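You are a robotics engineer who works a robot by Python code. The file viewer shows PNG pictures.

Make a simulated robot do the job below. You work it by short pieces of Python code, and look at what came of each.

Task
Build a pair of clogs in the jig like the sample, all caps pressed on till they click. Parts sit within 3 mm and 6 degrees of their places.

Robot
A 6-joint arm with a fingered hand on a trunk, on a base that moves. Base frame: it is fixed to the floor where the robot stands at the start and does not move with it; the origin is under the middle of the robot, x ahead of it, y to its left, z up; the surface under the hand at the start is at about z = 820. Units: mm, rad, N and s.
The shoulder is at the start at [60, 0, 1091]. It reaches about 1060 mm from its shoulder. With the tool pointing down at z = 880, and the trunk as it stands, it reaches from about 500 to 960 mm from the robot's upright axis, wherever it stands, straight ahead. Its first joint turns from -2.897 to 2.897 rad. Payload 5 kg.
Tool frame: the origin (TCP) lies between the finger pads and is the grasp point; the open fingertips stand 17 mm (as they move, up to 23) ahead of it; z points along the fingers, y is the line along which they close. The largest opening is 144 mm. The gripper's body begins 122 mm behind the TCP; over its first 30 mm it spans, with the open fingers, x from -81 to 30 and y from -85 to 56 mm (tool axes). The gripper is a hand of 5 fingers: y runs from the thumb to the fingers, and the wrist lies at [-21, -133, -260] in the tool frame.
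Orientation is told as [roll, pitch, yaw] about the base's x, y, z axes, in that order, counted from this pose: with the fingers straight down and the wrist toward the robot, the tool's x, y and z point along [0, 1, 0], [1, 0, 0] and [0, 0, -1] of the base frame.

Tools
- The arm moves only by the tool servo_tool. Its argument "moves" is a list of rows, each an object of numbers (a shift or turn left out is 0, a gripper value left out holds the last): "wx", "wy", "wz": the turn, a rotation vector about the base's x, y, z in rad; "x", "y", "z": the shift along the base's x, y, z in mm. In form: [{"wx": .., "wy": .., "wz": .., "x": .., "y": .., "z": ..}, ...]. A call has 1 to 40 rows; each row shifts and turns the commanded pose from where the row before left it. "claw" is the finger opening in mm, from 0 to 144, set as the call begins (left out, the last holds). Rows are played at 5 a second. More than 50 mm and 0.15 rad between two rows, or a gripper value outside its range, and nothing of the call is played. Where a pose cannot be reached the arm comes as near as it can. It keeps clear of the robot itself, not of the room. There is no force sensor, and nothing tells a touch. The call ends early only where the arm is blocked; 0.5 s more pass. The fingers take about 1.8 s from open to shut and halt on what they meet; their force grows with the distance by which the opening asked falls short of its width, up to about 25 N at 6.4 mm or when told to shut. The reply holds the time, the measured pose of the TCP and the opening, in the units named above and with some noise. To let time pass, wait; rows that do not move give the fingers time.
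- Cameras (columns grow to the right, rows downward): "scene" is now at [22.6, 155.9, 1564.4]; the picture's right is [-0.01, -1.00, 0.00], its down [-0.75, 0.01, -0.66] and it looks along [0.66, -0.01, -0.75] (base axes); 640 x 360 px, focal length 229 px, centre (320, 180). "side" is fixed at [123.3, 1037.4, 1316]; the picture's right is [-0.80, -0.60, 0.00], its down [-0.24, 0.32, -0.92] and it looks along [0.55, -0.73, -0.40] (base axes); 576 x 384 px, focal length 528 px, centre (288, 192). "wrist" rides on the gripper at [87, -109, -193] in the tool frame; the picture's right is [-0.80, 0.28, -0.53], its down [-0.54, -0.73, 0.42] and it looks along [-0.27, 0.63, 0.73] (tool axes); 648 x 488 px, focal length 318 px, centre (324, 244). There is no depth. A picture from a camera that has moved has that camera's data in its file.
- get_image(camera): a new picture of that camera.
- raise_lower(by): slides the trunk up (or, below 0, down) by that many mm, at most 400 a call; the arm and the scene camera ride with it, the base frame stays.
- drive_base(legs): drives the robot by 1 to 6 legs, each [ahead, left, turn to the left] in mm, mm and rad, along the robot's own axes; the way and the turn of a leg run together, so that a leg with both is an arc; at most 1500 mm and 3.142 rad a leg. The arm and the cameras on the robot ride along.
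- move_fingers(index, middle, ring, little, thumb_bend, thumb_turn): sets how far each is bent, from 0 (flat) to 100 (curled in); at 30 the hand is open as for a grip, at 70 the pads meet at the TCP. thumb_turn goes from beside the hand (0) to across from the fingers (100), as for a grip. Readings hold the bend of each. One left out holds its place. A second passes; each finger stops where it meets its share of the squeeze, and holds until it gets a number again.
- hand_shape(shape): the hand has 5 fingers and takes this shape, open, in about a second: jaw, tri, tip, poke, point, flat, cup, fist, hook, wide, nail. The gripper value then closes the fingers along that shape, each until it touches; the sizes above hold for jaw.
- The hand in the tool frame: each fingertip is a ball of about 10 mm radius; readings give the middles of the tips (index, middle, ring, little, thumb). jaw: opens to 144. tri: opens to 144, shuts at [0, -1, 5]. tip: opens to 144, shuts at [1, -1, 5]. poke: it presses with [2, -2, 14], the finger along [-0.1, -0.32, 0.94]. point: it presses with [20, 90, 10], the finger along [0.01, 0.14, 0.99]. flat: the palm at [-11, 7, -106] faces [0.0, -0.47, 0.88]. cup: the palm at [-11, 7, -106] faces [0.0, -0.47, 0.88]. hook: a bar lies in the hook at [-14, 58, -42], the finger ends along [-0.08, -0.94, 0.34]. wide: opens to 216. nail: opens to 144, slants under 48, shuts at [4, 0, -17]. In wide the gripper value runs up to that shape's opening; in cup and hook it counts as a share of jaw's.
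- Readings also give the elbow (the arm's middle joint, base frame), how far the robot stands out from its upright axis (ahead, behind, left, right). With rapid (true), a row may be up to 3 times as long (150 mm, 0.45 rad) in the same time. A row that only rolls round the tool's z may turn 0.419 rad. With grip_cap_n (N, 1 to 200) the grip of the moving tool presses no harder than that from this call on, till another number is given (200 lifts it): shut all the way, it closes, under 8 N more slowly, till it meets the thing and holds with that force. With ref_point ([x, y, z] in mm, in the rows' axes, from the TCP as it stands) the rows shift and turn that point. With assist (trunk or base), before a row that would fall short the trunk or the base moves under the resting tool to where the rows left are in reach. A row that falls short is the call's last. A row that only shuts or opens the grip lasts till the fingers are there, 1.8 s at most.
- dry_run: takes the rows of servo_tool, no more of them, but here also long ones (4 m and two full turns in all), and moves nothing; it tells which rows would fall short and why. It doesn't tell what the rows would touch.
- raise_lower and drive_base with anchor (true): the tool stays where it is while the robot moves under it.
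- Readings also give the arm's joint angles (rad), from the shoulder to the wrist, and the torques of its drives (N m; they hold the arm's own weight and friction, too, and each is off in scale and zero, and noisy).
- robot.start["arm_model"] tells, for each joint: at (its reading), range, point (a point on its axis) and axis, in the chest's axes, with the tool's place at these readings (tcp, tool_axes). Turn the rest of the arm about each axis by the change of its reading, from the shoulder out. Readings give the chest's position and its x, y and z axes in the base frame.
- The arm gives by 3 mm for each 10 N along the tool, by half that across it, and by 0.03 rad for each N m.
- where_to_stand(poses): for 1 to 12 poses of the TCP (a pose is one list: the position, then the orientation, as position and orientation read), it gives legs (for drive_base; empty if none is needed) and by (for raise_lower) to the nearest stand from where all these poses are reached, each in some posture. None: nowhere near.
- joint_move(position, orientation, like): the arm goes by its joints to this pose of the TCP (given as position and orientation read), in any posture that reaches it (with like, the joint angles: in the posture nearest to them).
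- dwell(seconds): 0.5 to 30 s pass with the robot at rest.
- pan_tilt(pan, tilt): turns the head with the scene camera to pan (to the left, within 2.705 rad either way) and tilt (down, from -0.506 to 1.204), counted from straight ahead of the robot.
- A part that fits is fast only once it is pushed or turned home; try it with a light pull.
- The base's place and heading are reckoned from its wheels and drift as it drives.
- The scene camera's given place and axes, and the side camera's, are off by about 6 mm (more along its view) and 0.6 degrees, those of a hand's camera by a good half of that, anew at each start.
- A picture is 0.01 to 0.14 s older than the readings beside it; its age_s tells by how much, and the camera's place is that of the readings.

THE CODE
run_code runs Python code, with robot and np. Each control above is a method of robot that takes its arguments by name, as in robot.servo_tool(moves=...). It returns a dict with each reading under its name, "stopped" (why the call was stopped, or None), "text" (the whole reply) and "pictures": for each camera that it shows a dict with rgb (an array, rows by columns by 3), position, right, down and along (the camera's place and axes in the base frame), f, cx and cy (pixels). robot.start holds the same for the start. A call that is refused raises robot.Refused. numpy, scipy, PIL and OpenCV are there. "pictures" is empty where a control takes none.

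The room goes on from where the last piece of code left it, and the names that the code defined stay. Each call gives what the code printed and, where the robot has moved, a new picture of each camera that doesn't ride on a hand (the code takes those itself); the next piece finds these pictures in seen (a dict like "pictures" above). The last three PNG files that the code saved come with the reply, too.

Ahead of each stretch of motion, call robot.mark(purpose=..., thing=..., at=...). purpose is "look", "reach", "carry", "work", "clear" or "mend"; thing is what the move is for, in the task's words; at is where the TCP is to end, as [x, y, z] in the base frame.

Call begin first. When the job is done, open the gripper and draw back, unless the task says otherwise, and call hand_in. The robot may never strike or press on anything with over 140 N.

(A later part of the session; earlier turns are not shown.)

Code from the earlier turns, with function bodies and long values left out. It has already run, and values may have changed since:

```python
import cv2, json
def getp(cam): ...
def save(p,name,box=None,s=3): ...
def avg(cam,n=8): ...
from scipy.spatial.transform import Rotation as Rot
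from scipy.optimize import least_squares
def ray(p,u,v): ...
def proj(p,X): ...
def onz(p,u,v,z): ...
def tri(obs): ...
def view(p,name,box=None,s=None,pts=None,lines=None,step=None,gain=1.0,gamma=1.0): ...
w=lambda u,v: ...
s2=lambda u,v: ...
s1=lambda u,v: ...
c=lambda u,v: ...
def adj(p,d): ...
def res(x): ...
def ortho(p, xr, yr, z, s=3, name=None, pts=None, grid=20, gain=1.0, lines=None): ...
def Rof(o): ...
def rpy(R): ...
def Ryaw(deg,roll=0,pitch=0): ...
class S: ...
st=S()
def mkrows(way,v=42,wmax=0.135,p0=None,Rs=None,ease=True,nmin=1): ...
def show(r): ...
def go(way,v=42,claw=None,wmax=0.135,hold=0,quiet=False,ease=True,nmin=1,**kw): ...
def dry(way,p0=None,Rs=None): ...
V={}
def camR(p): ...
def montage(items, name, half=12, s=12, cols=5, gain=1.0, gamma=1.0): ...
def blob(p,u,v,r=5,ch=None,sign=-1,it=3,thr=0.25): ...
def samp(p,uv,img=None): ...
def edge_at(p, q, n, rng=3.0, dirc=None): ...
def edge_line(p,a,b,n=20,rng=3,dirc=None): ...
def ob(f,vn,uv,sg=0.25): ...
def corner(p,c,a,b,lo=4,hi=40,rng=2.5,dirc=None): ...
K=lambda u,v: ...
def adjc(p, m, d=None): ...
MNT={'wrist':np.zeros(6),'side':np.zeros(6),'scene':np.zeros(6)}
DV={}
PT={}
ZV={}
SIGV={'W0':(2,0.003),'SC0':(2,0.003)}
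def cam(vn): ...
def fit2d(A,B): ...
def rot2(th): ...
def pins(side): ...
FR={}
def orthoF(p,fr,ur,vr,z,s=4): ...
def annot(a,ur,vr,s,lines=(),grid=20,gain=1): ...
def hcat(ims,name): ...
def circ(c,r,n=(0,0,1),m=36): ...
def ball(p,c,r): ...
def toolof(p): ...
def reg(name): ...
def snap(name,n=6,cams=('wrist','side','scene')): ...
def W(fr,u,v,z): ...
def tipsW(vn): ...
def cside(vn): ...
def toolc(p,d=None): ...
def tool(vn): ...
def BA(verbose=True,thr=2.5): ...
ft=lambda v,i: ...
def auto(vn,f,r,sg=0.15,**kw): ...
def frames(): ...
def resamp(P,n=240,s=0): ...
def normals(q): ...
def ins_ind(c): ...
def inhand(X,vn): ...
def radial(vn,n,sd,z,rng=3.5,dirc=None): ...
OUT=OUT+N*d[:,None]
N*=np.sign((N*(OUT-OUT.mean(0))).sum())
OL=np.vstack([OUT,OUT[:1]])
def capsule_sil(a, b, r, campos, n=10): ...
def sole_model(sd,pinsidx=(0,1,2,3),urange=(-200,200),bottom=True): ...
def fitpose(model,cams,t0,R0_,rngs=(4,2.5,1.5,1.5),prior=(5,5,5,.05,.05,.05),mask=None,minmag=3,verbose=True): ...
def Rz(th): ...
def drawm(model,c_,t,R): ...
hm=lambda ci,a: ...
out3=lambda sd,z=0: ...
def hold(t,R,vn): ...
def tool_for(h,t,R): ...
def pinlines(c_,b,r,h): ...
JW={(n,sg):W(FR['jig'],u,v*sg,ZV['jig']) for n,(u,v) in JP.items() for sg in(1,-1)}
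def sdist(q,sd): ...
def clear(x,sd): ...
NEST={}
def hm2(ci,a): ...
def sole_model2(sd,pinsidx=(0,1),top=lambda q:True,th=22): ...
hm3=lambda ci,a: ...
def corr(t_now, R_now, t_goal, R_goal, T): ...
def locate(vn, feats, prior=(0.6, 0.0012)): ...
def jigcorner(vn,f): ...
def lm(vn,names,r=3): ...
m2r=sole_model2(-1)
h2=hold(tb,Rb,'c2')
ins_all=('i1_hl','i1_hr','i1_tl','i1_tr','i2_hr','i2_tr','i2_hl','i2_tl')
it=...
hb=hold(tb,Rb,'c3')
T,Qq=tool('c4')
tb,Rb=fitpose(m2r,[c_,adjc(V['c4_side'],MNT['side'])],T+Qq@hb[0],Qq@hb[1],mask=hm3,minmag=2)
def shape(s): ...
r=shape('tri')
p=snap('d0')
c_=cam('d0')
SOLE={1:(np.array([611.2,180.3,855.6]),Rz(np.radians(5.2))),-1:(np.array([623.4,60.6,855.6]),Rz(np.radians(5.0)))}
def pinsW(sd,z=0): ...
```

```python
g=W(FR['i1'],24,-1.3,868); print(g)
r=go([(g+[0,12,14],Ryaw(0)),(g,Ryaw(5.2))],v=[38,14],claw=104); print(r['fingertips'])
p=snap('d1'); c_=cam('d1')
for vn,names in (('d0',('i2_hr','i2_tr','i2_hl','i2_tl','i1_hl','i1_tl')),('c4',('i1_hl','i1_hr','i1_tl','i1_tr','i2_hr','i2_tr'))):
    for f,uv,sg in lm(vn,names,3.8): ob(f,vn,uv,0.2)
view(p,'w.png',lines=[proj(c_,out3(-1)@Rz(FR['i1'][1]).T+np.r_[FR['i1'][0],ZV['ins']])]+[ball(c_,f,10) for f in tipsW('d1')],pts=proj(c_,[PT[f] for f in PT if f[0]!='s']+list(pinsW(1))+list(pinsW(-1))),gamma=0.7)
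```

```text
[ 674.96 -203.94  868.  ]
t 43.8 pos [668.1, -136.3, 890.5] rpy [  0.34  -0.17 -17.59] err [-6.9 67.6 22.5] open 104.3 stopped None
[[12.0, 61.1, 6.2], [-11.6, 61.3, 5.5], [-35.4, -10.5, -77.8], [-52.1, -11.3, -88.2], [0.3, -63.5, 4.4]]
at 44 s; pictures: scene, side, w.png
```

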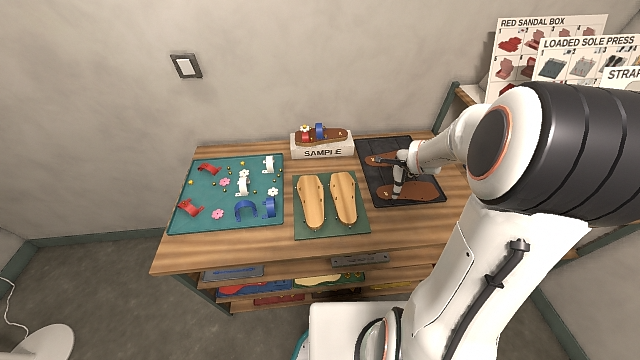

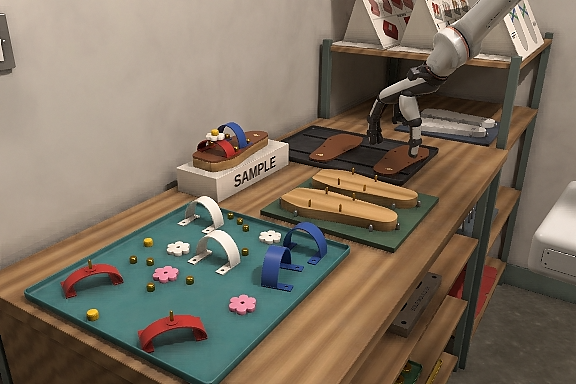

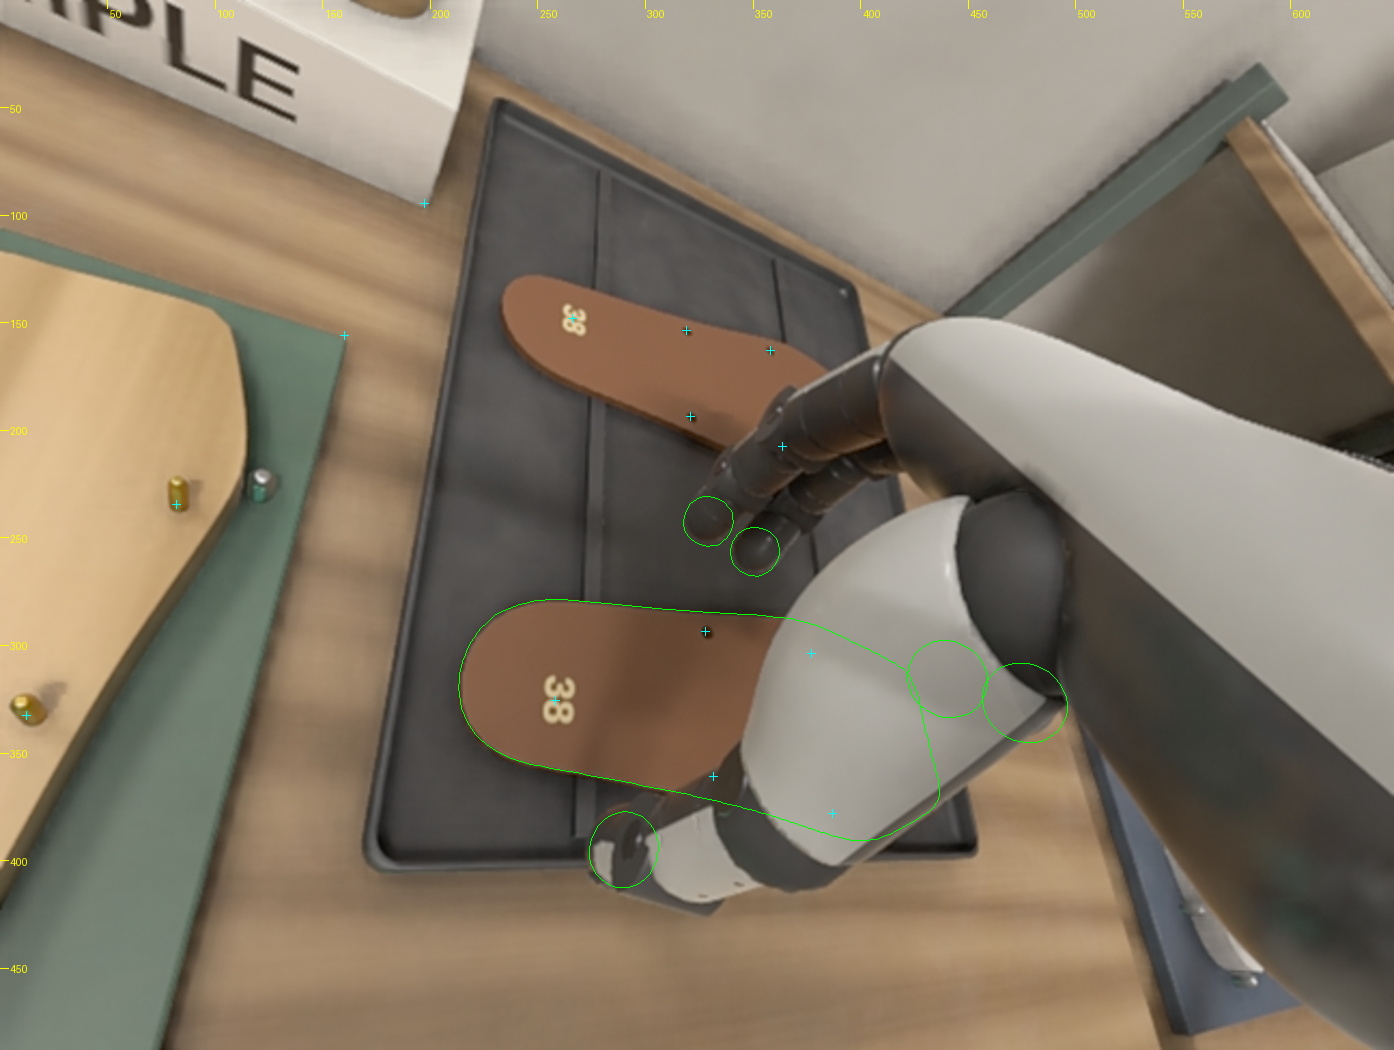

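```python
print(r['text']); print(r.keys())
for l in st.log: print(np.round(l[0]),l[2]['joint angles'])
```

```text
time_s: 43.8
position: [668.1, -136.3, 890.5]
orientation: [0.006, -0.003, -0.307]
opening: 104.3
shape: tri
bend: [41.0, 41.0, 95.0, 96.0, 41.0, 99.0]
fingertips: [[12.0, 61.1, 6.2], [-11.6, 61.3, 5.5], [-35.4, -10.5, -77.8], [-52.1, -11.3, -88.2], [0.3, -63.5, 4.4]]
joint angles: [0.288, 0.206, 0.0, 2.197, -0.119, 0.105, 0.086]
joint torques: [0.28, -21.73, 0.22, -15.0, -0.27, -1.97, 0.23]
elbow: [238.1, -32.4, 1426.5]
out of reach, approached as far as the arm can: row 9 (row 9: the arm can't take that pose from this posture; short by 7.0 mm and 0.035 rad)
joints allow a turn about the tool's z of: [0.0, 0.0]
trunk travel left (down, up): [-500.0, 90.0]
robot x, y, heading: [74.5, 3.0, 0.001]
stands out: [691.0, 319.0, 319.0, 319.0]
chest position: [74.6, -1.3, 1090.6]
chest axes: [[1.0, 0.0002, -0.0008], [-0.0002, 1.0, 0.0], [0.0008, 0.0, 1.0]]
head pan, tilt: [-0.012, 0.852]
dict_keys(['stopped', 'text', 'time_s', 'position', 'orientation', 'opening', 'shape', 'bend', 'fingertips', 'joint angles', 'joint torques', 'elbow', 'out of reach, approached as far as the arm can', "joints allow a turn about the tool's z of", 'trunk travel left (down, up)', 'robot x, y, heading', 'stands out', 'chest position', 'chest axes', 'head pan, tilt', 'pictures'])
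[ 670.    0. 1030.] [0.065, -0.049, 0.0, 2.098, 0.012, 0.525, -0.353]
[ 765. -190.  960.] [0.421, 0.408, 0.0, 1.703, 0.469, 0.625, -1.152]
[ 773. -178.  885.] [0.393, 0.518, 0.0, 1.744, 0.672, 0.473, -1.272]
[ 772. -180.  852.] [0.398, 0.571, 0.0, 1.758, 0.81, 0.426, -1.398]
[ 772. -180.  852.] [0.398, 0.571, 0.0, 1.756, 0.803, 0.428, -1.391]
[ 772. -180.  897.] [0.398, 0.497, 0.0, 1.745, 0.642, 0.492, -1.251]
[634. 184. 883.] [-0.6, 0.545, 0.0, 1.714, -1.038, 1.518, 1.911]
[633. 182. 873.] [-0.593, 0.553, 0.0, 1.724, -1.025, 1.492, 1.932]
[633. 183. 856.] [-0.595, 0.581, 0.0, 1.726, -1.019, 1.463, 1.962]
[633. 183. 856.] [-0.595, 0.579, 0.0, 1.728, -1.018, 1.461, 1.962]
[ 957. -163.  895.] [0.276, 0.981, 0.0, 0.923, 0.169, 0.763, -0.791]
[ 958. -164.  852.] [0.278, 1.035, 0.0, 0.935, 0.227, 0.688, -0.817]
[ 958. -164.  852.] [0.278, 1.037, 0.0, 0.934, 0.223, 0.691, -0.815]
[ 955. -164.  897.] [0.278, 0.976, 0.0, 0.927, 0.169, 0.764, -0.794]
[644.  61. 875.] [-0.386, 0.45, 0.0, 1.887, -1.072, 1.333, 1.902]
[644.  61. 855.] [-0.387, 0.487, 0.0, 1.888, -1.072, 1.297, 1.944]
[644.  61. 855.] [-0.387, 0.489, 0.0, 1.887, -1.072, 1.297, 1.944]
[648.  45. 920.] [-0.354, 0.332, 0.0, 1.927, -1.096, 1.312, 1.754]
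[ 675. -204.  868.] [0.288, 0.206, 0.0, 2.197, -0.119, 0.105, 0.086]
at 44 s; pictures: none, as the robot has not moved
```

```python
AM=robot.start['arm_model']; JI=[0,1,3,4,5,6]
AXs=np.array(AM['axis']);PTs=np.array(AM['point']);Q0=np.array(AM['at']);RNG=np.array(AM['range'])[JI]
def chest(r=None):
    r=r or st.last; return np.array(r['chest position']),np.array(r['chest axes']).T
def FK(q,ch=None,allp=False):
    p=np.array(AM['tcp'],float);R=np.array(AM['tool_axes'],float).T; R=Rot.from_matrix(R).as_matrix()
    M=np.eye(3);t=np.zeros(3);pts=[]
    for qi,j in zip(q,JI):
        a=M@(AXs[j]/np.linalg.norm(AXs[j]));c=M@PTs[j]+t; Rj=Rot.from_rotvec(a*(qi-Q0[j])).as_matrix(); pts.append((c,a))
        M=Rj@M;t=Rj@(t-c)+c
    cp,cR=ch or chest()
    if allp: return cp+cR@(M@p+t),cR@M@R,[(cp+cR@c,cR@a) for c,a in pts]
    return cp+cR@(M@p+t),cR@M@R
def Jac(q,ch=None):
    p,R,pts=FK(q,ch,True); return p,R,np.array([np.r_[np.cross(a,p-c),a] for c,a in pts]).T
def IK(p,R,q,ch=None,it=60):
    q=np.array(q,float);Wt=np.array([1,1,1,300,300,300.])
    for _ in range(it):
        p0,R0_,J=Jac(q,ch); e=np.r_[p-p0,Rot.from_matrix(R@R0_.T).as_rotvec()]*Wt
        if np.linalg.norm(e)<0.01: break
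        Jw=J*Wt[:,None]; dq=np.linalg.solve(Jw.T@Jw+4*np.eye(6),Jw.T@e); q=q+dq*min(1,0.3/np.abs(dq).max()); q=np.clip(q,RNG[:,0],RNG[:,1])
    return q,np.linalg.norm(e)
def qnow(): return np.array(st.last['joint angles'])[JI]
for l in st.log[::2]:
    rd=l[2]; p_,R_=FK(np.array(rd['joint angles'])[JI],chest(rd)); print(p_-rd['position'],np.degrees(Rot.from_matrix(R_@Rof(rd['orientation']).T).as_rotvec()))
def check(rows,p0=None,Rs=None,q=None,ch=None,verbose=True):
    p_=np.array(st.p if p0 is None else p0,float);R_=st.R if Rs is None else Rs; q=qnow() if q is None else q
    q,_=IK(p_,R_,q,ch); mx=0;me=0;mq6=9;Qs=[q]
    for w_ in rows:
        p_=p_+[w_.get('x',0),w_.get('y',0),w_.get('z',0)];R_=Rot.from_rotvec([w_.get('wx',0),w_.get('wy',0),w_.get('wz',0)]).as_matrix()@R_
        q2,e=IK(p_,R_,q,ch); mx=max(mx,np.abs(q2-q).max());me=max(me,e);mq6=min(mq6,abs(q2[4]));q=q2;Qs.append(q)
    Qs=np.array(Qs); marg=min((Qs-RNG[:,0]).min(),(RNG[:,1]-Qs).min())
    if verbose: print('rows',len(rows),'max dq',round(mx,2),'err',round(me,2),'min|q6|',round(mq6,2),'limit margin',round(marg,2),'end',q)
    return mx,me,mq6,marg,q
pn=np.array(r['position']);Rn=Rof(r['orientation'])
for z in (868,838):
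    rows,_,_=mkrows([(np.r_[g[:2],z],Ryaw(5.2))],v=5,p0=pn,Rs=Rn,ease=False); check(rows,pn,Rn)
rows,_,_=mkrows([(np.r_[g[:2],868],Ryaw(5.2)),(np.r_[g[:2],838],None),(np.r_[g[:2],895],None),((646,62,895),Ryaw(95))],v=20,p0=pn,Rs=Rn,ease=False); check(rows,pn,Rn)
```

```text
[ 0.21 -0.76  1.42] [ 0.01 -0.18  0.11]
[-0.01 -0.98 -0.11] [-0.01 -0.05 -0.04]
[-2.01 -3.03 -0.51] [ 0.1   0.05 -0.11]
[ 0.63 -0.05  0.92] [ 0.03 -0.07  0.  ]
[ 0.25 -1.61  1.69] [ 0.04 -0.04 -0.08]
[ 0.47 -0.69 -0.11] [ 0.09 -0.02 -0.14]
[-1.38 -0.08 -1.46] [0.08 0.16 0.  ]
[ 0.38 -1.6   0.06] [ 0.1  -0.03  0.02]
[ 0.15 -0.63  0.84] [ 0.07 -0.06 -0.  ]
[-0.83 -2.71  1.49] [ 0.02  0.08 -0.1 ]
rows 15 max dq 0.35 err 0.01 min|q6| 0.1 limit margin 0.37 end [ 0.52  0.38  2.02  0.99  0.46 -1.7 ]
rows 18 max dq 0.31 err 0.01 min|q6| 0.09 limit margin 0.37 end [ 0.52  0.44  2.03  1.14  0.43 -1.85]
rows 22 max dq 1.12 err 0.0 min|q6| 0.15 limit margin 0.37 end [ 0.12  0.5   1.75  0.31  1.36 -2.54]
at 44 s; pictures: none, as the robot has not moved
```

```python
def rowsof(poses,p_,R_):
    rows=[]
    for q,R in poses:
        d=q-p_; wv=Rot.from_matrix(R@R_.T).as_rotvec(); rows.append(dict(x=float(d[0]),y=float(d[1]),z=float(d[2]),wx=float(wv[0]),wy=float(wv[1]),wz=float(wv[2]))); p_=q;R_=R
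    return rows
def plan(way,v=42,wmax=0.135,dqmax=0.2,ease=True,nmin=1,p0=None,Rs=None,q=None,ch=None):
    P=[np.array(st.p if p0 is None else p0,float)];Rr=[st.R if Rs is None else Rs]
    for a,R in way: P.append(np.array(a,float)); Rr.append(Rr[-1] if R is None else R)
    vs=v if hasattr(v,'__len__') else [v]*len(way)
    q,_=IK(P[0],Rr[0],qnow() if q is None else q,ch); D=[(P[0],Rr[0])];T=[0];me=0;Qs=[q]
    for i in range(len(way)):
        rv=Rot.from_matrix(Rr[i+1]@Rr[i].T).as_rotvec(); L=np.linalg.norm(P[i+1]-P[i]); A=np.linalg.norm(rv); m=max(1,int(np.ceil(max(L/6,A/0.025))))
        for j in range(1,m+1):
            a=P[i]+(P[i+1]-P[i])*j/m; R=Rot.from_rotvec(rv*j/m).as_matrix()@Rr[i]; q2,e=IK(a,R,q,ch); me=max(me,e)
            T.append(T[-1]+max(L/m/vs[i],A/m/wmax,np.abs(q2-q).max()/dqmax,1e-6)); D.append((a,R)); q=q2;Qs.append(q)
    T=np.array(T);Qs=np.array(Qs); n=max(nmin,int(np.ceil(T[-1]-1e-6))); wts=np.r_[0.5,np.ones(n-1),0.5] if (ease and n>=3) else np.ones(n)
    poses=[]
    for t in np.cumsum(wts)/wts.sum()*T[-1]:
        i=min(max(np.searchsorted(T,t)-1,0),len(D)-2); a=min((t-T[i])/(T[i+1]-T[i]),1)
        poses.append((D[i][0]+a*(D[i+1][0]-D[i][0]),Rot.from_rotvec(a*Rot.from_matrix(D[i+1][1]@D[i][1].T).as_rotvec()).as_matrix()@D[i][1]))
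    info=dict(n=len(poses),err=round(me,2),q6=round(np.abs(Qs[:,4]).min(),2),marg=round(min((Qs-RNG[:,0]).min(),(RNG[:,1]-Qs).min()),2),q=Qs[-1])
    return rowsof(poses,P[0],Rr[0]),P[-1],Rr[-1],info
def go(way,v=42,claw=None,wmax=0.135,hold=0,quiet=False,ease=True,nmin=1,pre=0,force=False,**kw):
    rows,pp,RR,info=plan(way,v,wmax,ease=ease,nmin=nmin)
    if not force: assert info['err']<0.5 and info['marg']>0.03,info
    rows=[dict(x=0.0)]*pre+rows+[dict(x=0.0)]*hold
    if claw is not None: kw['claw']=float(claw)
    assert len(rows)<=40,len(rows)
    if len(rows)>6:
        d=robot.dry_run(moves=rows)
        assert force or d['text'].startswith('every row'),d['text']
    r=robot.servo_tool(moves=rows,**kw)
    st.p=pp;st.R=RR;st.last=r; st.log.append((pp.copy(),RR.copy(),{k_:v_ for k_,v_ in r.items() if k_!='pictures'}))
    if not quiet: show(r)
    if r['stopped'] or any('reach' in k_ or 'block' in k_ for k_ in r):
        st.p=np.array(r['position']);st.R=Rof(r['orientation']); print(r['text']); raise RuntimeError('move ended early')
    return r
st.p=pn;st.R=Rn
print(plan([(g,Ryaw(5.2))],v=25)[3])
r=go([(g,Ryaw(5.2))],v=25); print(r['joint angles'])
p=snap('d2'); c_=cam('d2')
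view(p,'w.png',(100,130,480,488),lines=[proj(c_,out3(-1)@Rz(FR['i1'][1]).T+np.r_[FR['i1'][0],ZV['ins']])]+[ball(c_,f,10) for f in tipsW('d2')[[0,1,4]]],pts=proj(c_,[PT[f] for f in PT if f[0]!='s']),gamma=0.7)
```

```text
{'n': 11, 'err': np.float64(0.01), 'q6': np.float64(0.1), 'marg': np.float64(0.37), 'q': array([ 0.52,  0.38,  2.02,  0.99,  0.46, -1.7 ])}
t 47.1 pos [675.1, -201.9, 868.2] rpy [-0.4   0.29  5.04] err [0.1 2.  0.2] open 104.3 stopped None
[0.518, 0.375, 0.0, 2.023, 0.972, 0.452, -1.677]
at 47 s; pictures: scene, side, w.png
```

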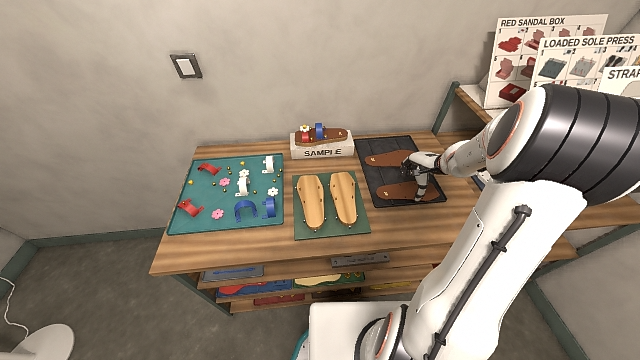

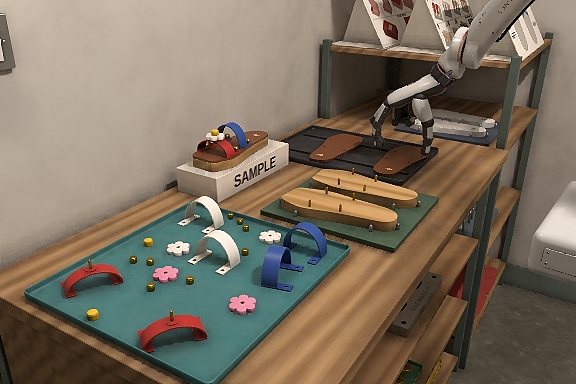

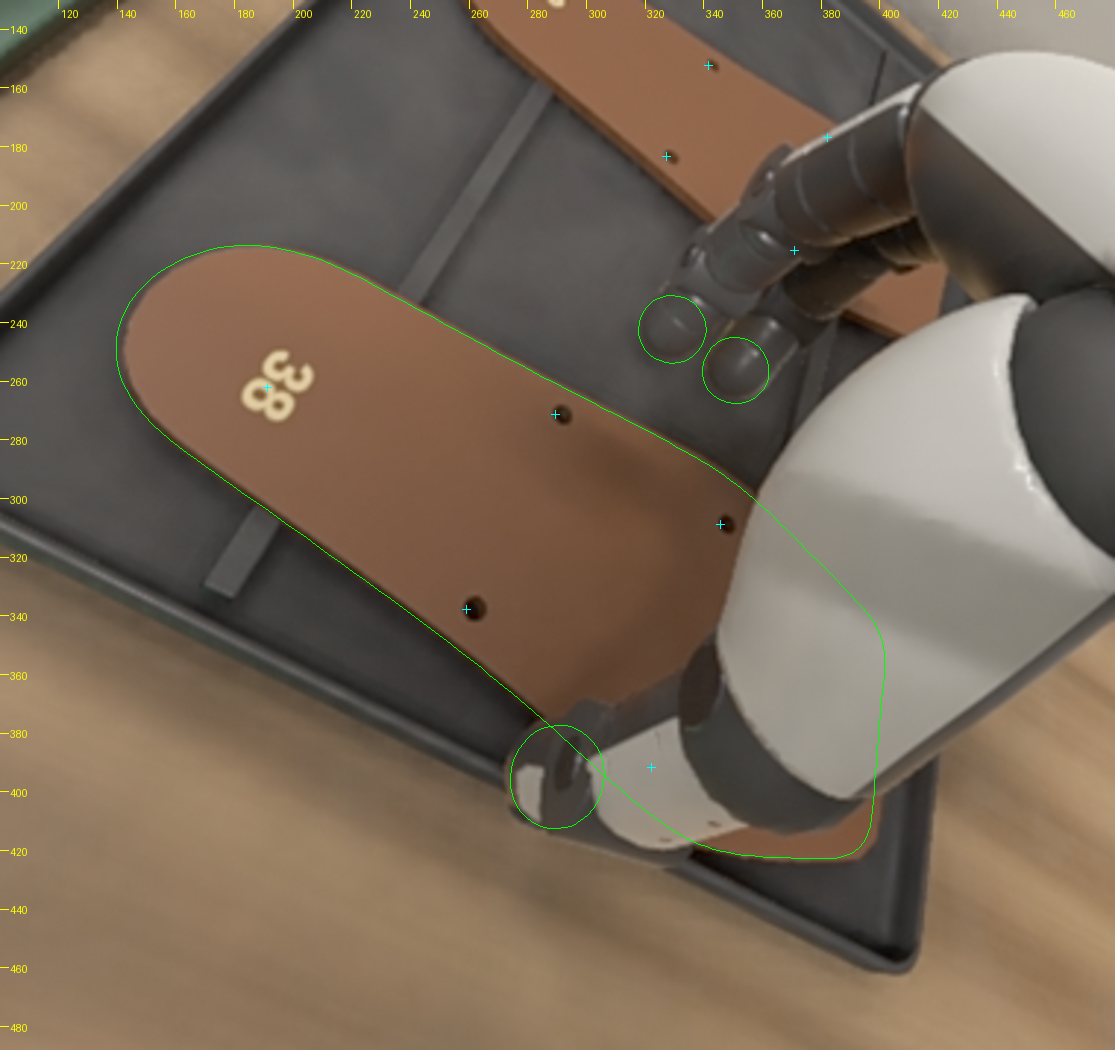

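```python
for f,r_ in (('i1_hl',7),('i1_hr',8),('i1_tl',6),('i2_hr',4),('i2_hl',4)): auto('d2',f,r_)
for f,r_ in (('i1_hl',6),('i2_hr',4),('i2_hl',4),('i2_tl',3.5)): auto('d1',f,r_)
auto('d1','i1_38',16,0.35,ch=[0,1,0],sign=1); auto('d2','i1_38',19,0.35,ch=[0,1,0],sign=1); auto('d1','i2_38',11,0.35,ch=[0,1,0],sign=1)
for v in ('b1','b2','c4'): DV.pop(v,None)
for v in V:
    if V[v]['cam']=='wrist' and v!='W0': SIGV[v]=(0.9,0.0012)
BA(); frames()
s=5;ur=(-80,100);vr=(-85,0)
hcat([annot(255*np.clip(orthoF(cam(v),FR['i1'],ur,vr,830,s)/160,0,1)**0.8,ur,vr,s,[OL*[1,-1]],grid=10) for v in ('d2','d1','c3')],'o.png')
```

```text
cost 60.7 n 288
wrist [-1.17  4.34 -2.02  0.09 -0.27 -0.14] +- [0.57 0.52 0.8  0.07 0.06 0.08]
side [ 5.61  1.54 -1.42 -0.28  0.01 -0.31] +- [2.68 2.31 2.62 0.09 0.11 0.1 ]
scene [-1.67 -0.62  1.59  0.05 -0.29  0.03] +- [4.43 4.16 4.37 0.24 0.26 0.35]
W0 [-0.24 -2.24 -0.58  0.05  0.11  0.07]
a0 [-0.42  0.3   0.17 -0.   -0.01  0.05]
a1 [ 0.53  0.37 -1.23 -0.03 -0.02  0.02]
a2 [ 0.17  0.64  0.81 -0.02 -0.    0.04]
a3 [-0.33 -0.46  0.24 -0.01 -0.    0.1 ]
a4 [ 0.81 -0.2  -0.38 -0.01  0.03  0.  ]
a5 [-0.27 -1.04 -0.92 -0.01  0.01 -0.03]
b0 [ 0.17  0.03 -0.6   0.04  0.   -0.07]
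b1 [ 0.88 -0.14  1.29 -0.02 -0.01 -0.04]
b2 [-0.59  0.79  0.1  -0.    0.01  0.02]
c0 [ 0.68 -0.46  0.36 -0.02 -0.02  0.02]
c1 [-0.9   0.32 -0.09  0.01  0.02 -0.01]
c2 [-0.37 -1.13  0.05 -0.02  0.01 -0.03]
c3 [-0.05  0.07 -0.09  0.   -0.09  0.  ]
c4 [ 0.11 -0.05  0.46 -0.02 -0.   -0.  ]
d0 [ 0.29 -0.9   0.55 -0.05 -0.02  0.01]
d1 [ 0.01  0.96  0.23  0.01 -0.01 -0.02]
d2 [-0.47  1.32 -0.94  0.03  0.04 -0.02]
{'jig': (833.0, 0.9), 'ins': (834.3, 0.9), 'fl': (830.8, 1.3), 'tab': (825.8, 1.3), 'sole': (852.3, 1.0), 'pt': (867.3, 1.1)}
  out i2_tr a2 [ 0.1  -0.34]
  out jFR a1 [-0.7  -0.62]
tips [[0.7, 0.5], [0.4, 0.7], [0.5, 0.6], [0.8, 0.2], [-0.2, 0.5], [-0.5, 0.0], [-0.5, 0.0]]
s1 [ 774.34 -200.68] 95.36 0.16
s2 [ 958.25 -184.35] 95.44 0.16
i1 [ 674.03 -180.09] -84.73 0.18
i2 [ 858.35 -161.09] -84.78 0.19
at 47 s; pictures: o.png
```

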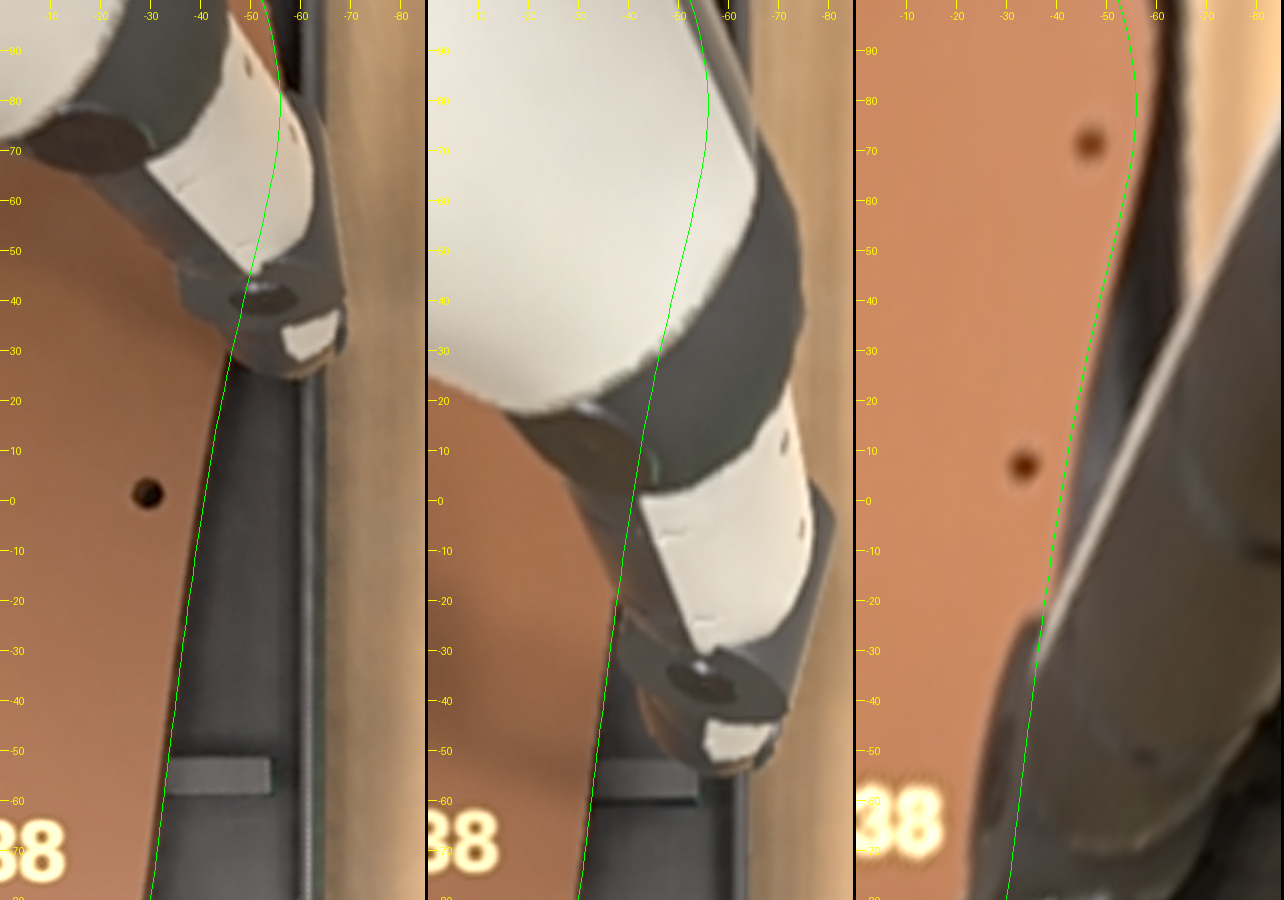

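```python
g=W(FR['i1'],-23,4.5,852); print(g)
robot.mark(purpose="reach",thing="right insole",at=[float(g[0]),float(g[1]),838])
print(plan([(g,None)],v=20)[3])
r=go([(g,None)],v=20,claw=85); print(r['fingertips'],r['joint angles'])
p=snap('d3')
def tipsC(vn): t_,R_=tool(vn); return np.array([t_+R_@np.array(f) for f in V[vn]['read']['fingertips']])
def toF(fr,X): X=np.atleast_2d(X); return np.c_[(X[:,:2]-fr[0])@rot2(fr[1]),X[:,2:]]
locate('d3',lm('d3',('i1_hl',),8)+lm('d3',('i2_hr','i2_hl'),4)+[('i1_38',blob(p,*proj(cam('d3'),PT['i1_38']),r=19,ch=[0,1,0],sign=1),0.35)],prior=(1,0.0012))
c_=cam('d3'); print(toF(FR['i1'],tipsC('d3')[[0,1,4]]))
view(p,'w.png',(150,150,450,460),lines=[proj(c_,out3(-1)@Rz(FR['i1'][1]).T+np.r_[FR['i1'][0],ZV['ins']])]+[ball(c_,f,9) for f in tipsC('d3')[[0,1,4]]],gamma=0.7)
```

```text
[ 676.4  -156.77  852.  ]
{'n': 4, 'err': np.float64(0.0), 'q6': np.float64(0.37), 'marg': np.float64(0.47), 'q': array([ 0.43,  0.37,  2.09,  1.17,  0.37, -1.77])}
t 48.4 pos [676.4, -157.1, 853.2] rpy [-0.34  0.23  5.04] err [-0.  -0.3  1.2] open 84.1 stopped None
[[11.4, 51.1, 5.3], [-12.0, 52.5, 4.9], [-35.4, -10.5, -77.8], [-51.3, -11.4, -88.4], [0.0, -53.3, 4.0]] [0.428, 0.367, 0.0, 2.091, 1.148, 0.361, -1.744]
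locate d3 [-0.37 -0.69 -0.12 -0.01  0.02  0.01] res [ 0.1  0.1 -1.3 -2.   0.1  0.2  0.   0.1]
[[-32.64  55.4  845.78]
 [ -9.24  56.67 846.32]
 [-21.86 -49.05 847.53]]
at 48 s; pictures: scene, side, w.png
```

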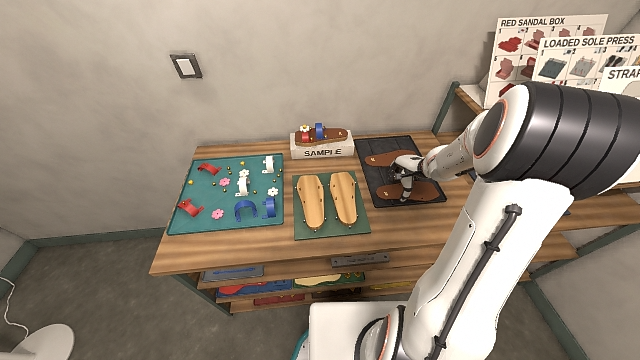

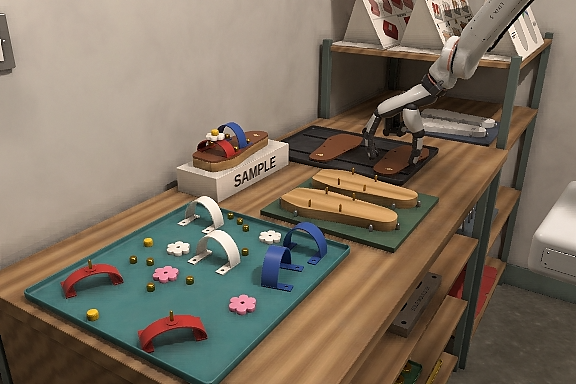

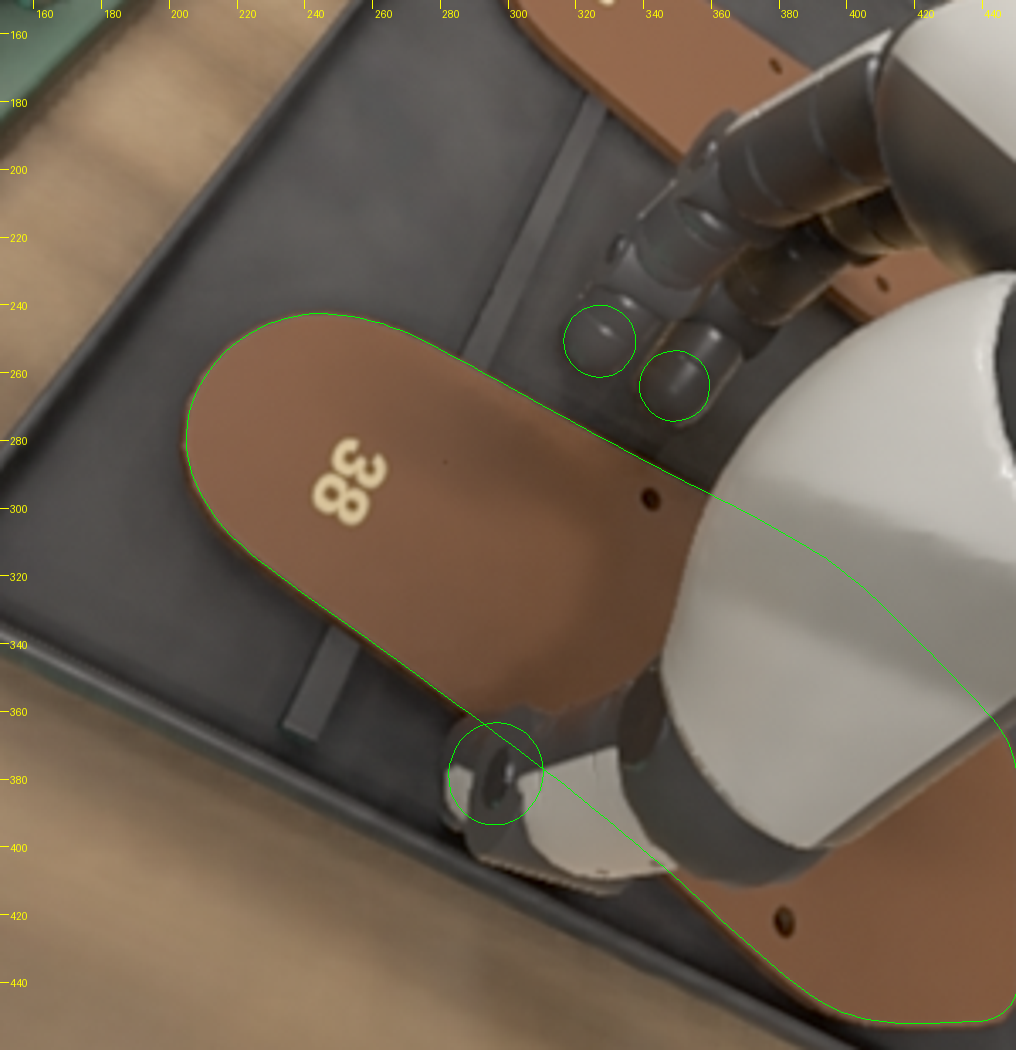

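```python
Rl=Rot.from_rotvec(np.radians(-0.8)*np.array([-np.sin(.092),np.cos(.092),0])).as_matrix()@st.R
r=go([(st.p+[0.3,0,-14.0],Rl)],v=6); print(r['joint torques'],st.log[-2][2]['joint torques'],r['fingertips'])
p=snap('d4')
r=go([(st.p,None)],claw=55,hold=3,grip_cap_n=16); print(r['fingertips'],r['joint torques'])
p=snap('d5')
robot.mark(purpose="carry",thing="right insole",at=[600,58,865])
r=go([(st.p+[0,0,8],None),(st.p+[0,0,32],None)],v=[6,14]); print(r['fingertips'])
p=snap('d6')
hcat([view(V[v],None,(170,170,470,470),1.7,gamma=0.7) for v in('d4','d5','d6')],'w.png')
hcat([view(V[v+'_side'],None,(355,115,445,185),8,gamma=0.7) for v in('d5','d6')],'sd.png')
```

```text
t 49.5 pos [677.1, -155.9, 840.8] rpy [-0.46 -0.17  4.98] err [0.4 0.9 2.8] open 84.5 stopped None
[-0.17, -20.08, 0.22, -10.73, 0.61, 0.21, 0.01] [0.27, -24.59, 0.21, -14.09, 1.14, 0.46, 0.05] [[11.8, 51.8, 6.3], [-12.0, 52.5, 4.9], [-35.4, -10.5, -77.8], [-51.3, -11.4, -88.4], [-0.2, -54.4, 4.2]]
t 50.8 pos [677.0, -155.6, 841.1] rpy [-0.29 -0.29  4.93] err [0.3 1.2 3.1] open 68.3 stopped None
[[12.7, 40.2, 6.0], [-13.1, 43.7, 5.4], [-35.4, -10.1, -84.5], [-50.9, -10.8, -94.3], [-0.3, -50.0, 4.1]] [-0.09, -20.55, -0.11, -10.37, 0.59, 0.18, -0.04]
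t 52.3 pos [677.3, -155.7, 871.5] rpy [-0.29 -0.46  5.04] err [0.6 1.1 1.5] open 56.3 stopped None
[[11.7, 36.6, 6.3], [-11.5, 37.5, 5.2], [-35.1, -6.4, -93.5], [-52.9, -8.3, -99.8], [-0.1, -44.5, 4.0]]
at 52 s; pictures: scene, side, w.png, sd.png
```

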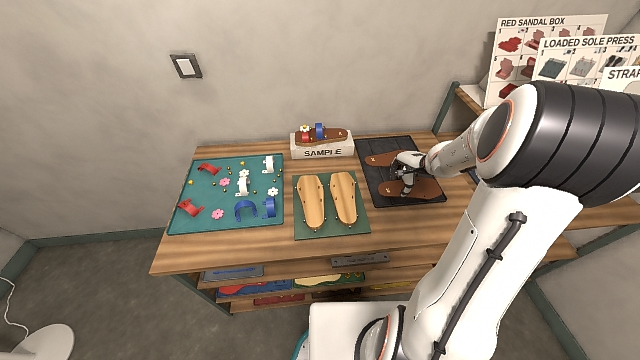

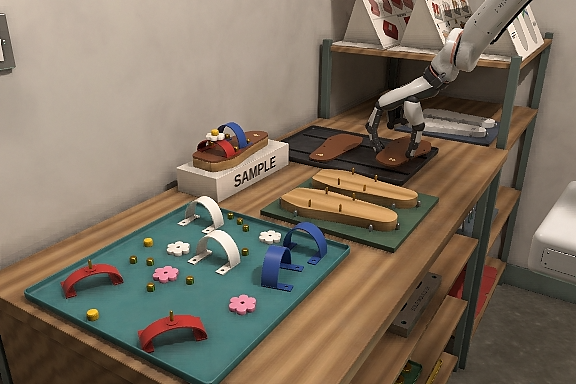

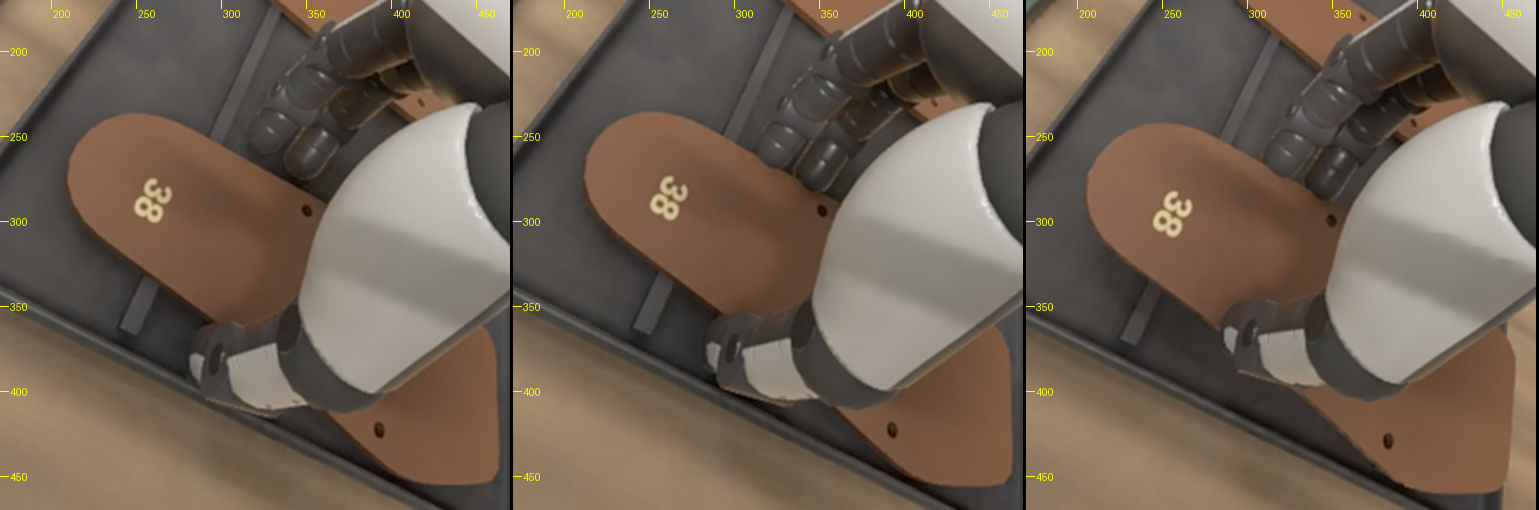

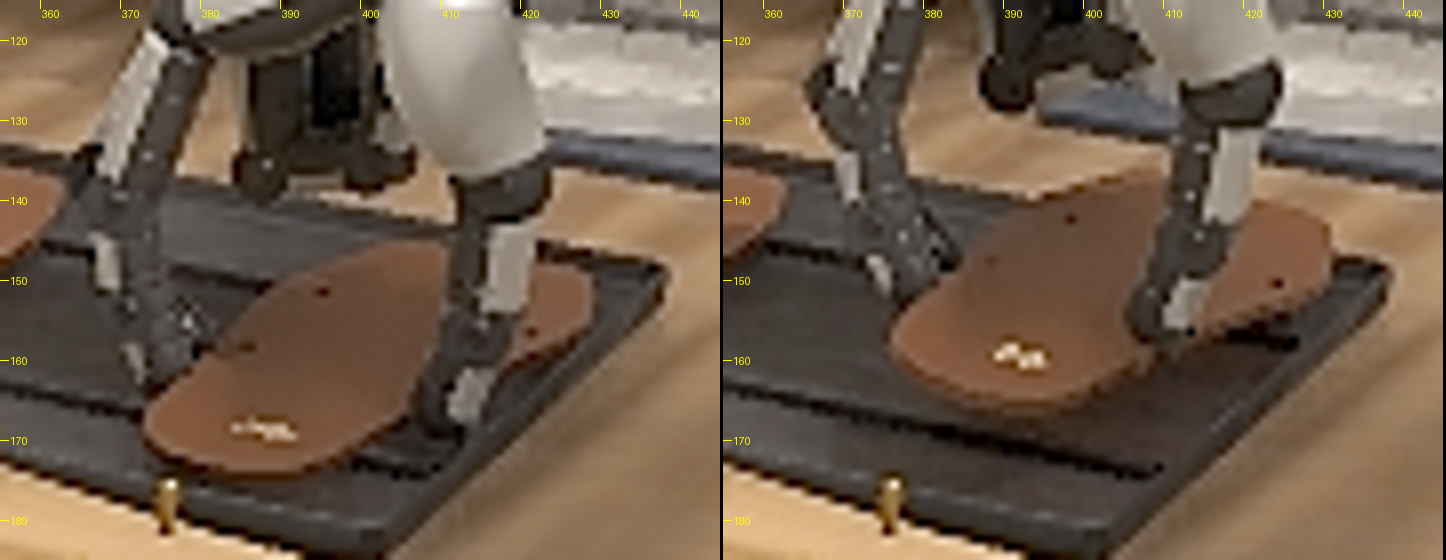

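```python
def ins_model(sd,holes=(0,1,2,3),th=3.5):
    def f(cp):
        out=[]; far=np.linalg.norm(cp)>600
        for q,nn in zip(OUT[::2],N[::2]):
            X=np.array([q[0],q[1]*sd,0]);n3=np.array([nn[0],nn[1]*sd,0]);t3=np.array([-n3[1],n3[0],0])
            facing=n3@(cp-X)/np.linalg.norm(cp-X)
            if facing<0.03: out.append((X,n3,t3,None,0.7))
            elif not far: out.append((X,n3,t3,(-1,-0.6,-0.4),0.4))
        if not far:
            for i in holes:
                for an in np.radians(np.arange(0,360,30)):
                    d=np.array([np.cos(an),np.sin(an),0]); out.append((np.r_[pins(sd)[i],0]+2.65*d,d,np.array([-d[1],d[0],0]),(1,0.6,0.4),1.0))
        return out
    return f
def handmask(poly):
    poly=np.array(poly,np.float32); return lambda ci,a: ci==0 and cv2.pointPolygonTest(poly,(float(a[0]),float(a[1])),False)>=0
hk=handmask([(305,245),(310,280),(345,292),(352,300),(343,340),(283,350),(280,385),(320,410),(370,418),(398,408),(500,330),(500,150),(350,170)])
mi_=ins_model(-1,(1,2))
for vn in('d4','d5','d6'):
    T,Qq=tool(vn); c_=cam(vn)
    t0=np.r_[FR['i1'][0],ZV['ins']]+([0,0,0] if vn!='d6' else [-3,0,26])
    R_=Rz(FR['i1'][1])
    if vn=='d6':
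        h_a=blob(V[vn],350,299.5,6);h_b=blob(V[vn],383.5,429,8);h_c=blob(V[vn],256.5,295.5,18,ch=[0,1,0],sign=1)
        x38=np.r_[toF(FR['i1'],PT['i1_38'])[0,:2],0]; Xm=np.array([[*pins(-1)[2],0],[*pins(-1)[1],0],x38]); cs=cam('side')
        sU=np.array([blob(V['d6_side'],398.5,142.3,2),blob(V['d6_side'],424.5,150.2,2),blob(V['d6_side'],392.3,159.5,4.5,ch=[0,1,0],sign=1)]); Xs=np.array([[*pins(-1)[0],0],[*pins(-1)[1],0],x38])
        s_=least_squares(lambda x:np.r_[(proj(c_,Xm@(Rot.from_rotvec(x[3:]).as_matrix()@R_).T+t0+x[:3])-[h_a,h_b,h_c]).ravel(),(proj(cs,Xs@(Rot.from_rotvec(x[3:]).as_matrix()@R_).T+t0+x[:3])-sU).ravel()],np.zeros(6)); print(s_.fun)
        t0=t0+s_.x[:3];R_=Rot.from_rotvec(s_.x[3:]).as_matrix()@R_; print(t0,np.degrees(Rot.from_matrix(R_).as_euler('xyz')))
    ti,Ri=fitpose(mi_,[c_],t0,R_,mask=hk,rngs=(3,2,1.5))
    print(vn,'tips in insole frame',((tipsC(vn)[[0,1,4]]-ti)@Ri).round(1).tolist())
hcat([view(V['d6'],None,(170,170,490,488),2.4,lines=[proj(c_,out3(-1)@Ri.T+ti)]+[ball(c_,f,9) for f in tipsC('d6')[[0,1,4]]],gamma=0.7),view(V['d6_side'],None,(355,115,445,185),8,gamma=0.7,lines=[proj(cs,out3(-1)@Ri.T+ti)]+[ball(cs,f,9) for f in tipsC('d6')[[0,1,4]]])],'w.png')
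```

```text
fit [ 674.47 -180.08  834.47] rpy [ -0.09  -0.25 -85.05] n 79 med px 0.07 sd [0.16 0.13 0.26 0.13 0.2  0.09]
d4 tips in insole frame [[-33.7, 56.7, -0.9], [-9.9, 57.4, 0.6], [-21.8, -49.5, 0.8]]
fit [ 675.28 -180.5   834.49] rpy [  0.02  -0.3  -85.77] n 79 med px 0.06 sd [0.16 0.14 0.25 0.13 0.2  0.09]
d5 tips in insole frame [[-36.0, 43.8, -0.4], [-10.2, 47.6, 0.2], [-21.9, -46.3, 1.3]]
[-0.13  0.51 -0.22 -0.01  0.08 -0.07 -0.52 -0.59 -0.5  -0.54 -0.02 -0.11]
[ 669.74 -181.61  860.32] [  7.23   0.94 -84.69]
fit [ 669.35 -181.33  860.53] rpy [  6.89   0.54 -84.93] n 88 med px 0.08 sd [0.15 0.13 0.25 0.12 0.21 0.08]
d6 tips in insole frame [[-34.7, 45.9, -1.7], [-11.5, 47.0, -0.4], [-23.0, -34.4, 9.8]]
at 52 s; pictures: w.png
```

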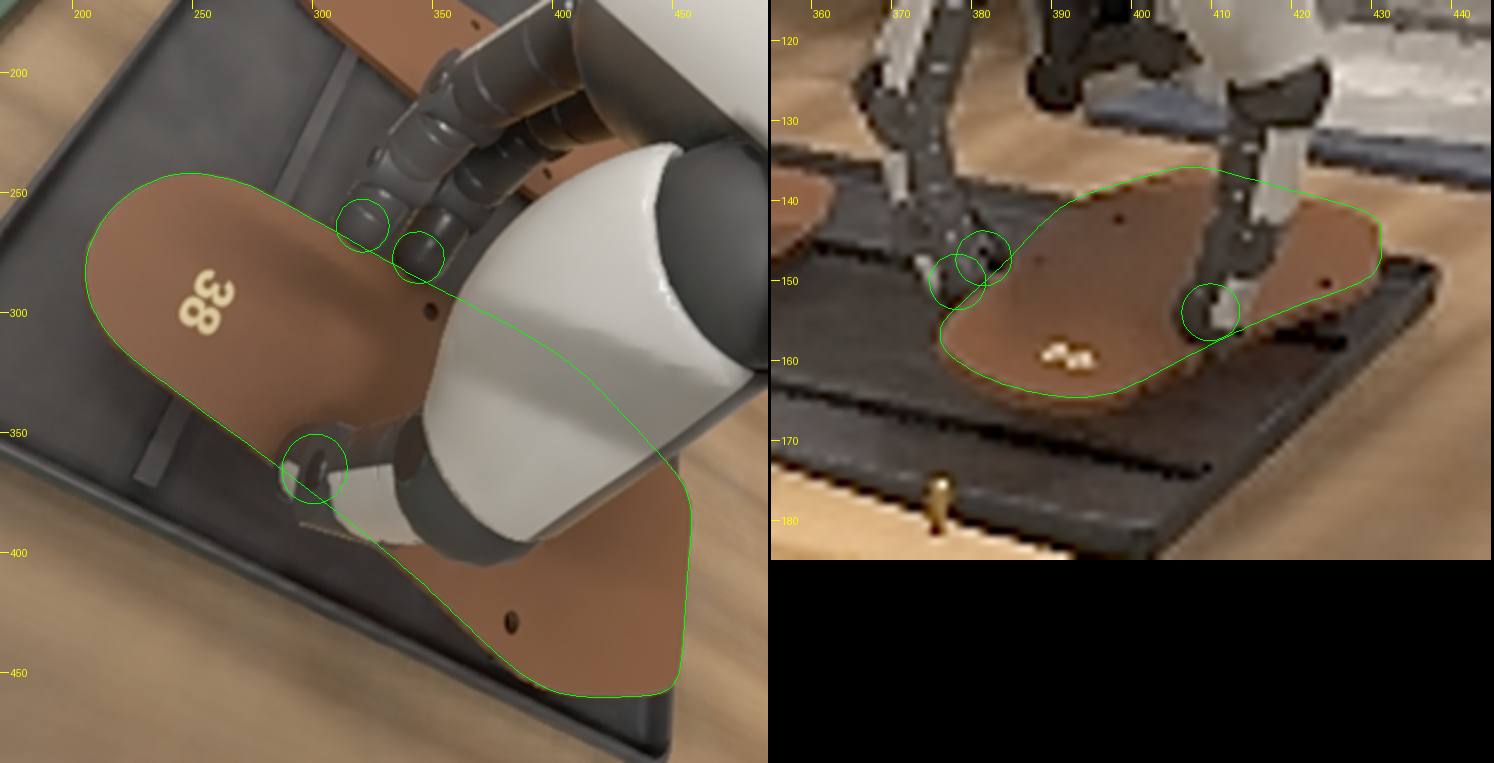

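```python
def tipview(vn,i,half=30,s=8,gain=1.6):
    c_=cam(vn);f=tipsC(vn)[i];u,v=proj(c_,f)
    return view(V[vn],None,(u-half,v-half,u+half,v+half),s,lines=[ball(c_,f,9)],gamma=0.65,gain=gain)
hcat([tipview('a0',4),tipview('a3',4),tipview('d6',4)],'w.png')
hcat([tipview('a2',0,20,12),tipview('d3',0,20,12),tipview('d6',0,20,12)],'w2.png')
hcat([view(V['a1_side'],None,(325,70,415,120),8,gamma=0.6),view(V['d2_side'],None,(360,115,445,165),8,gamma=0.6)],'sd.png')
```

```text
at 52 s; pictures: w.png, w2.png, sd.png
```

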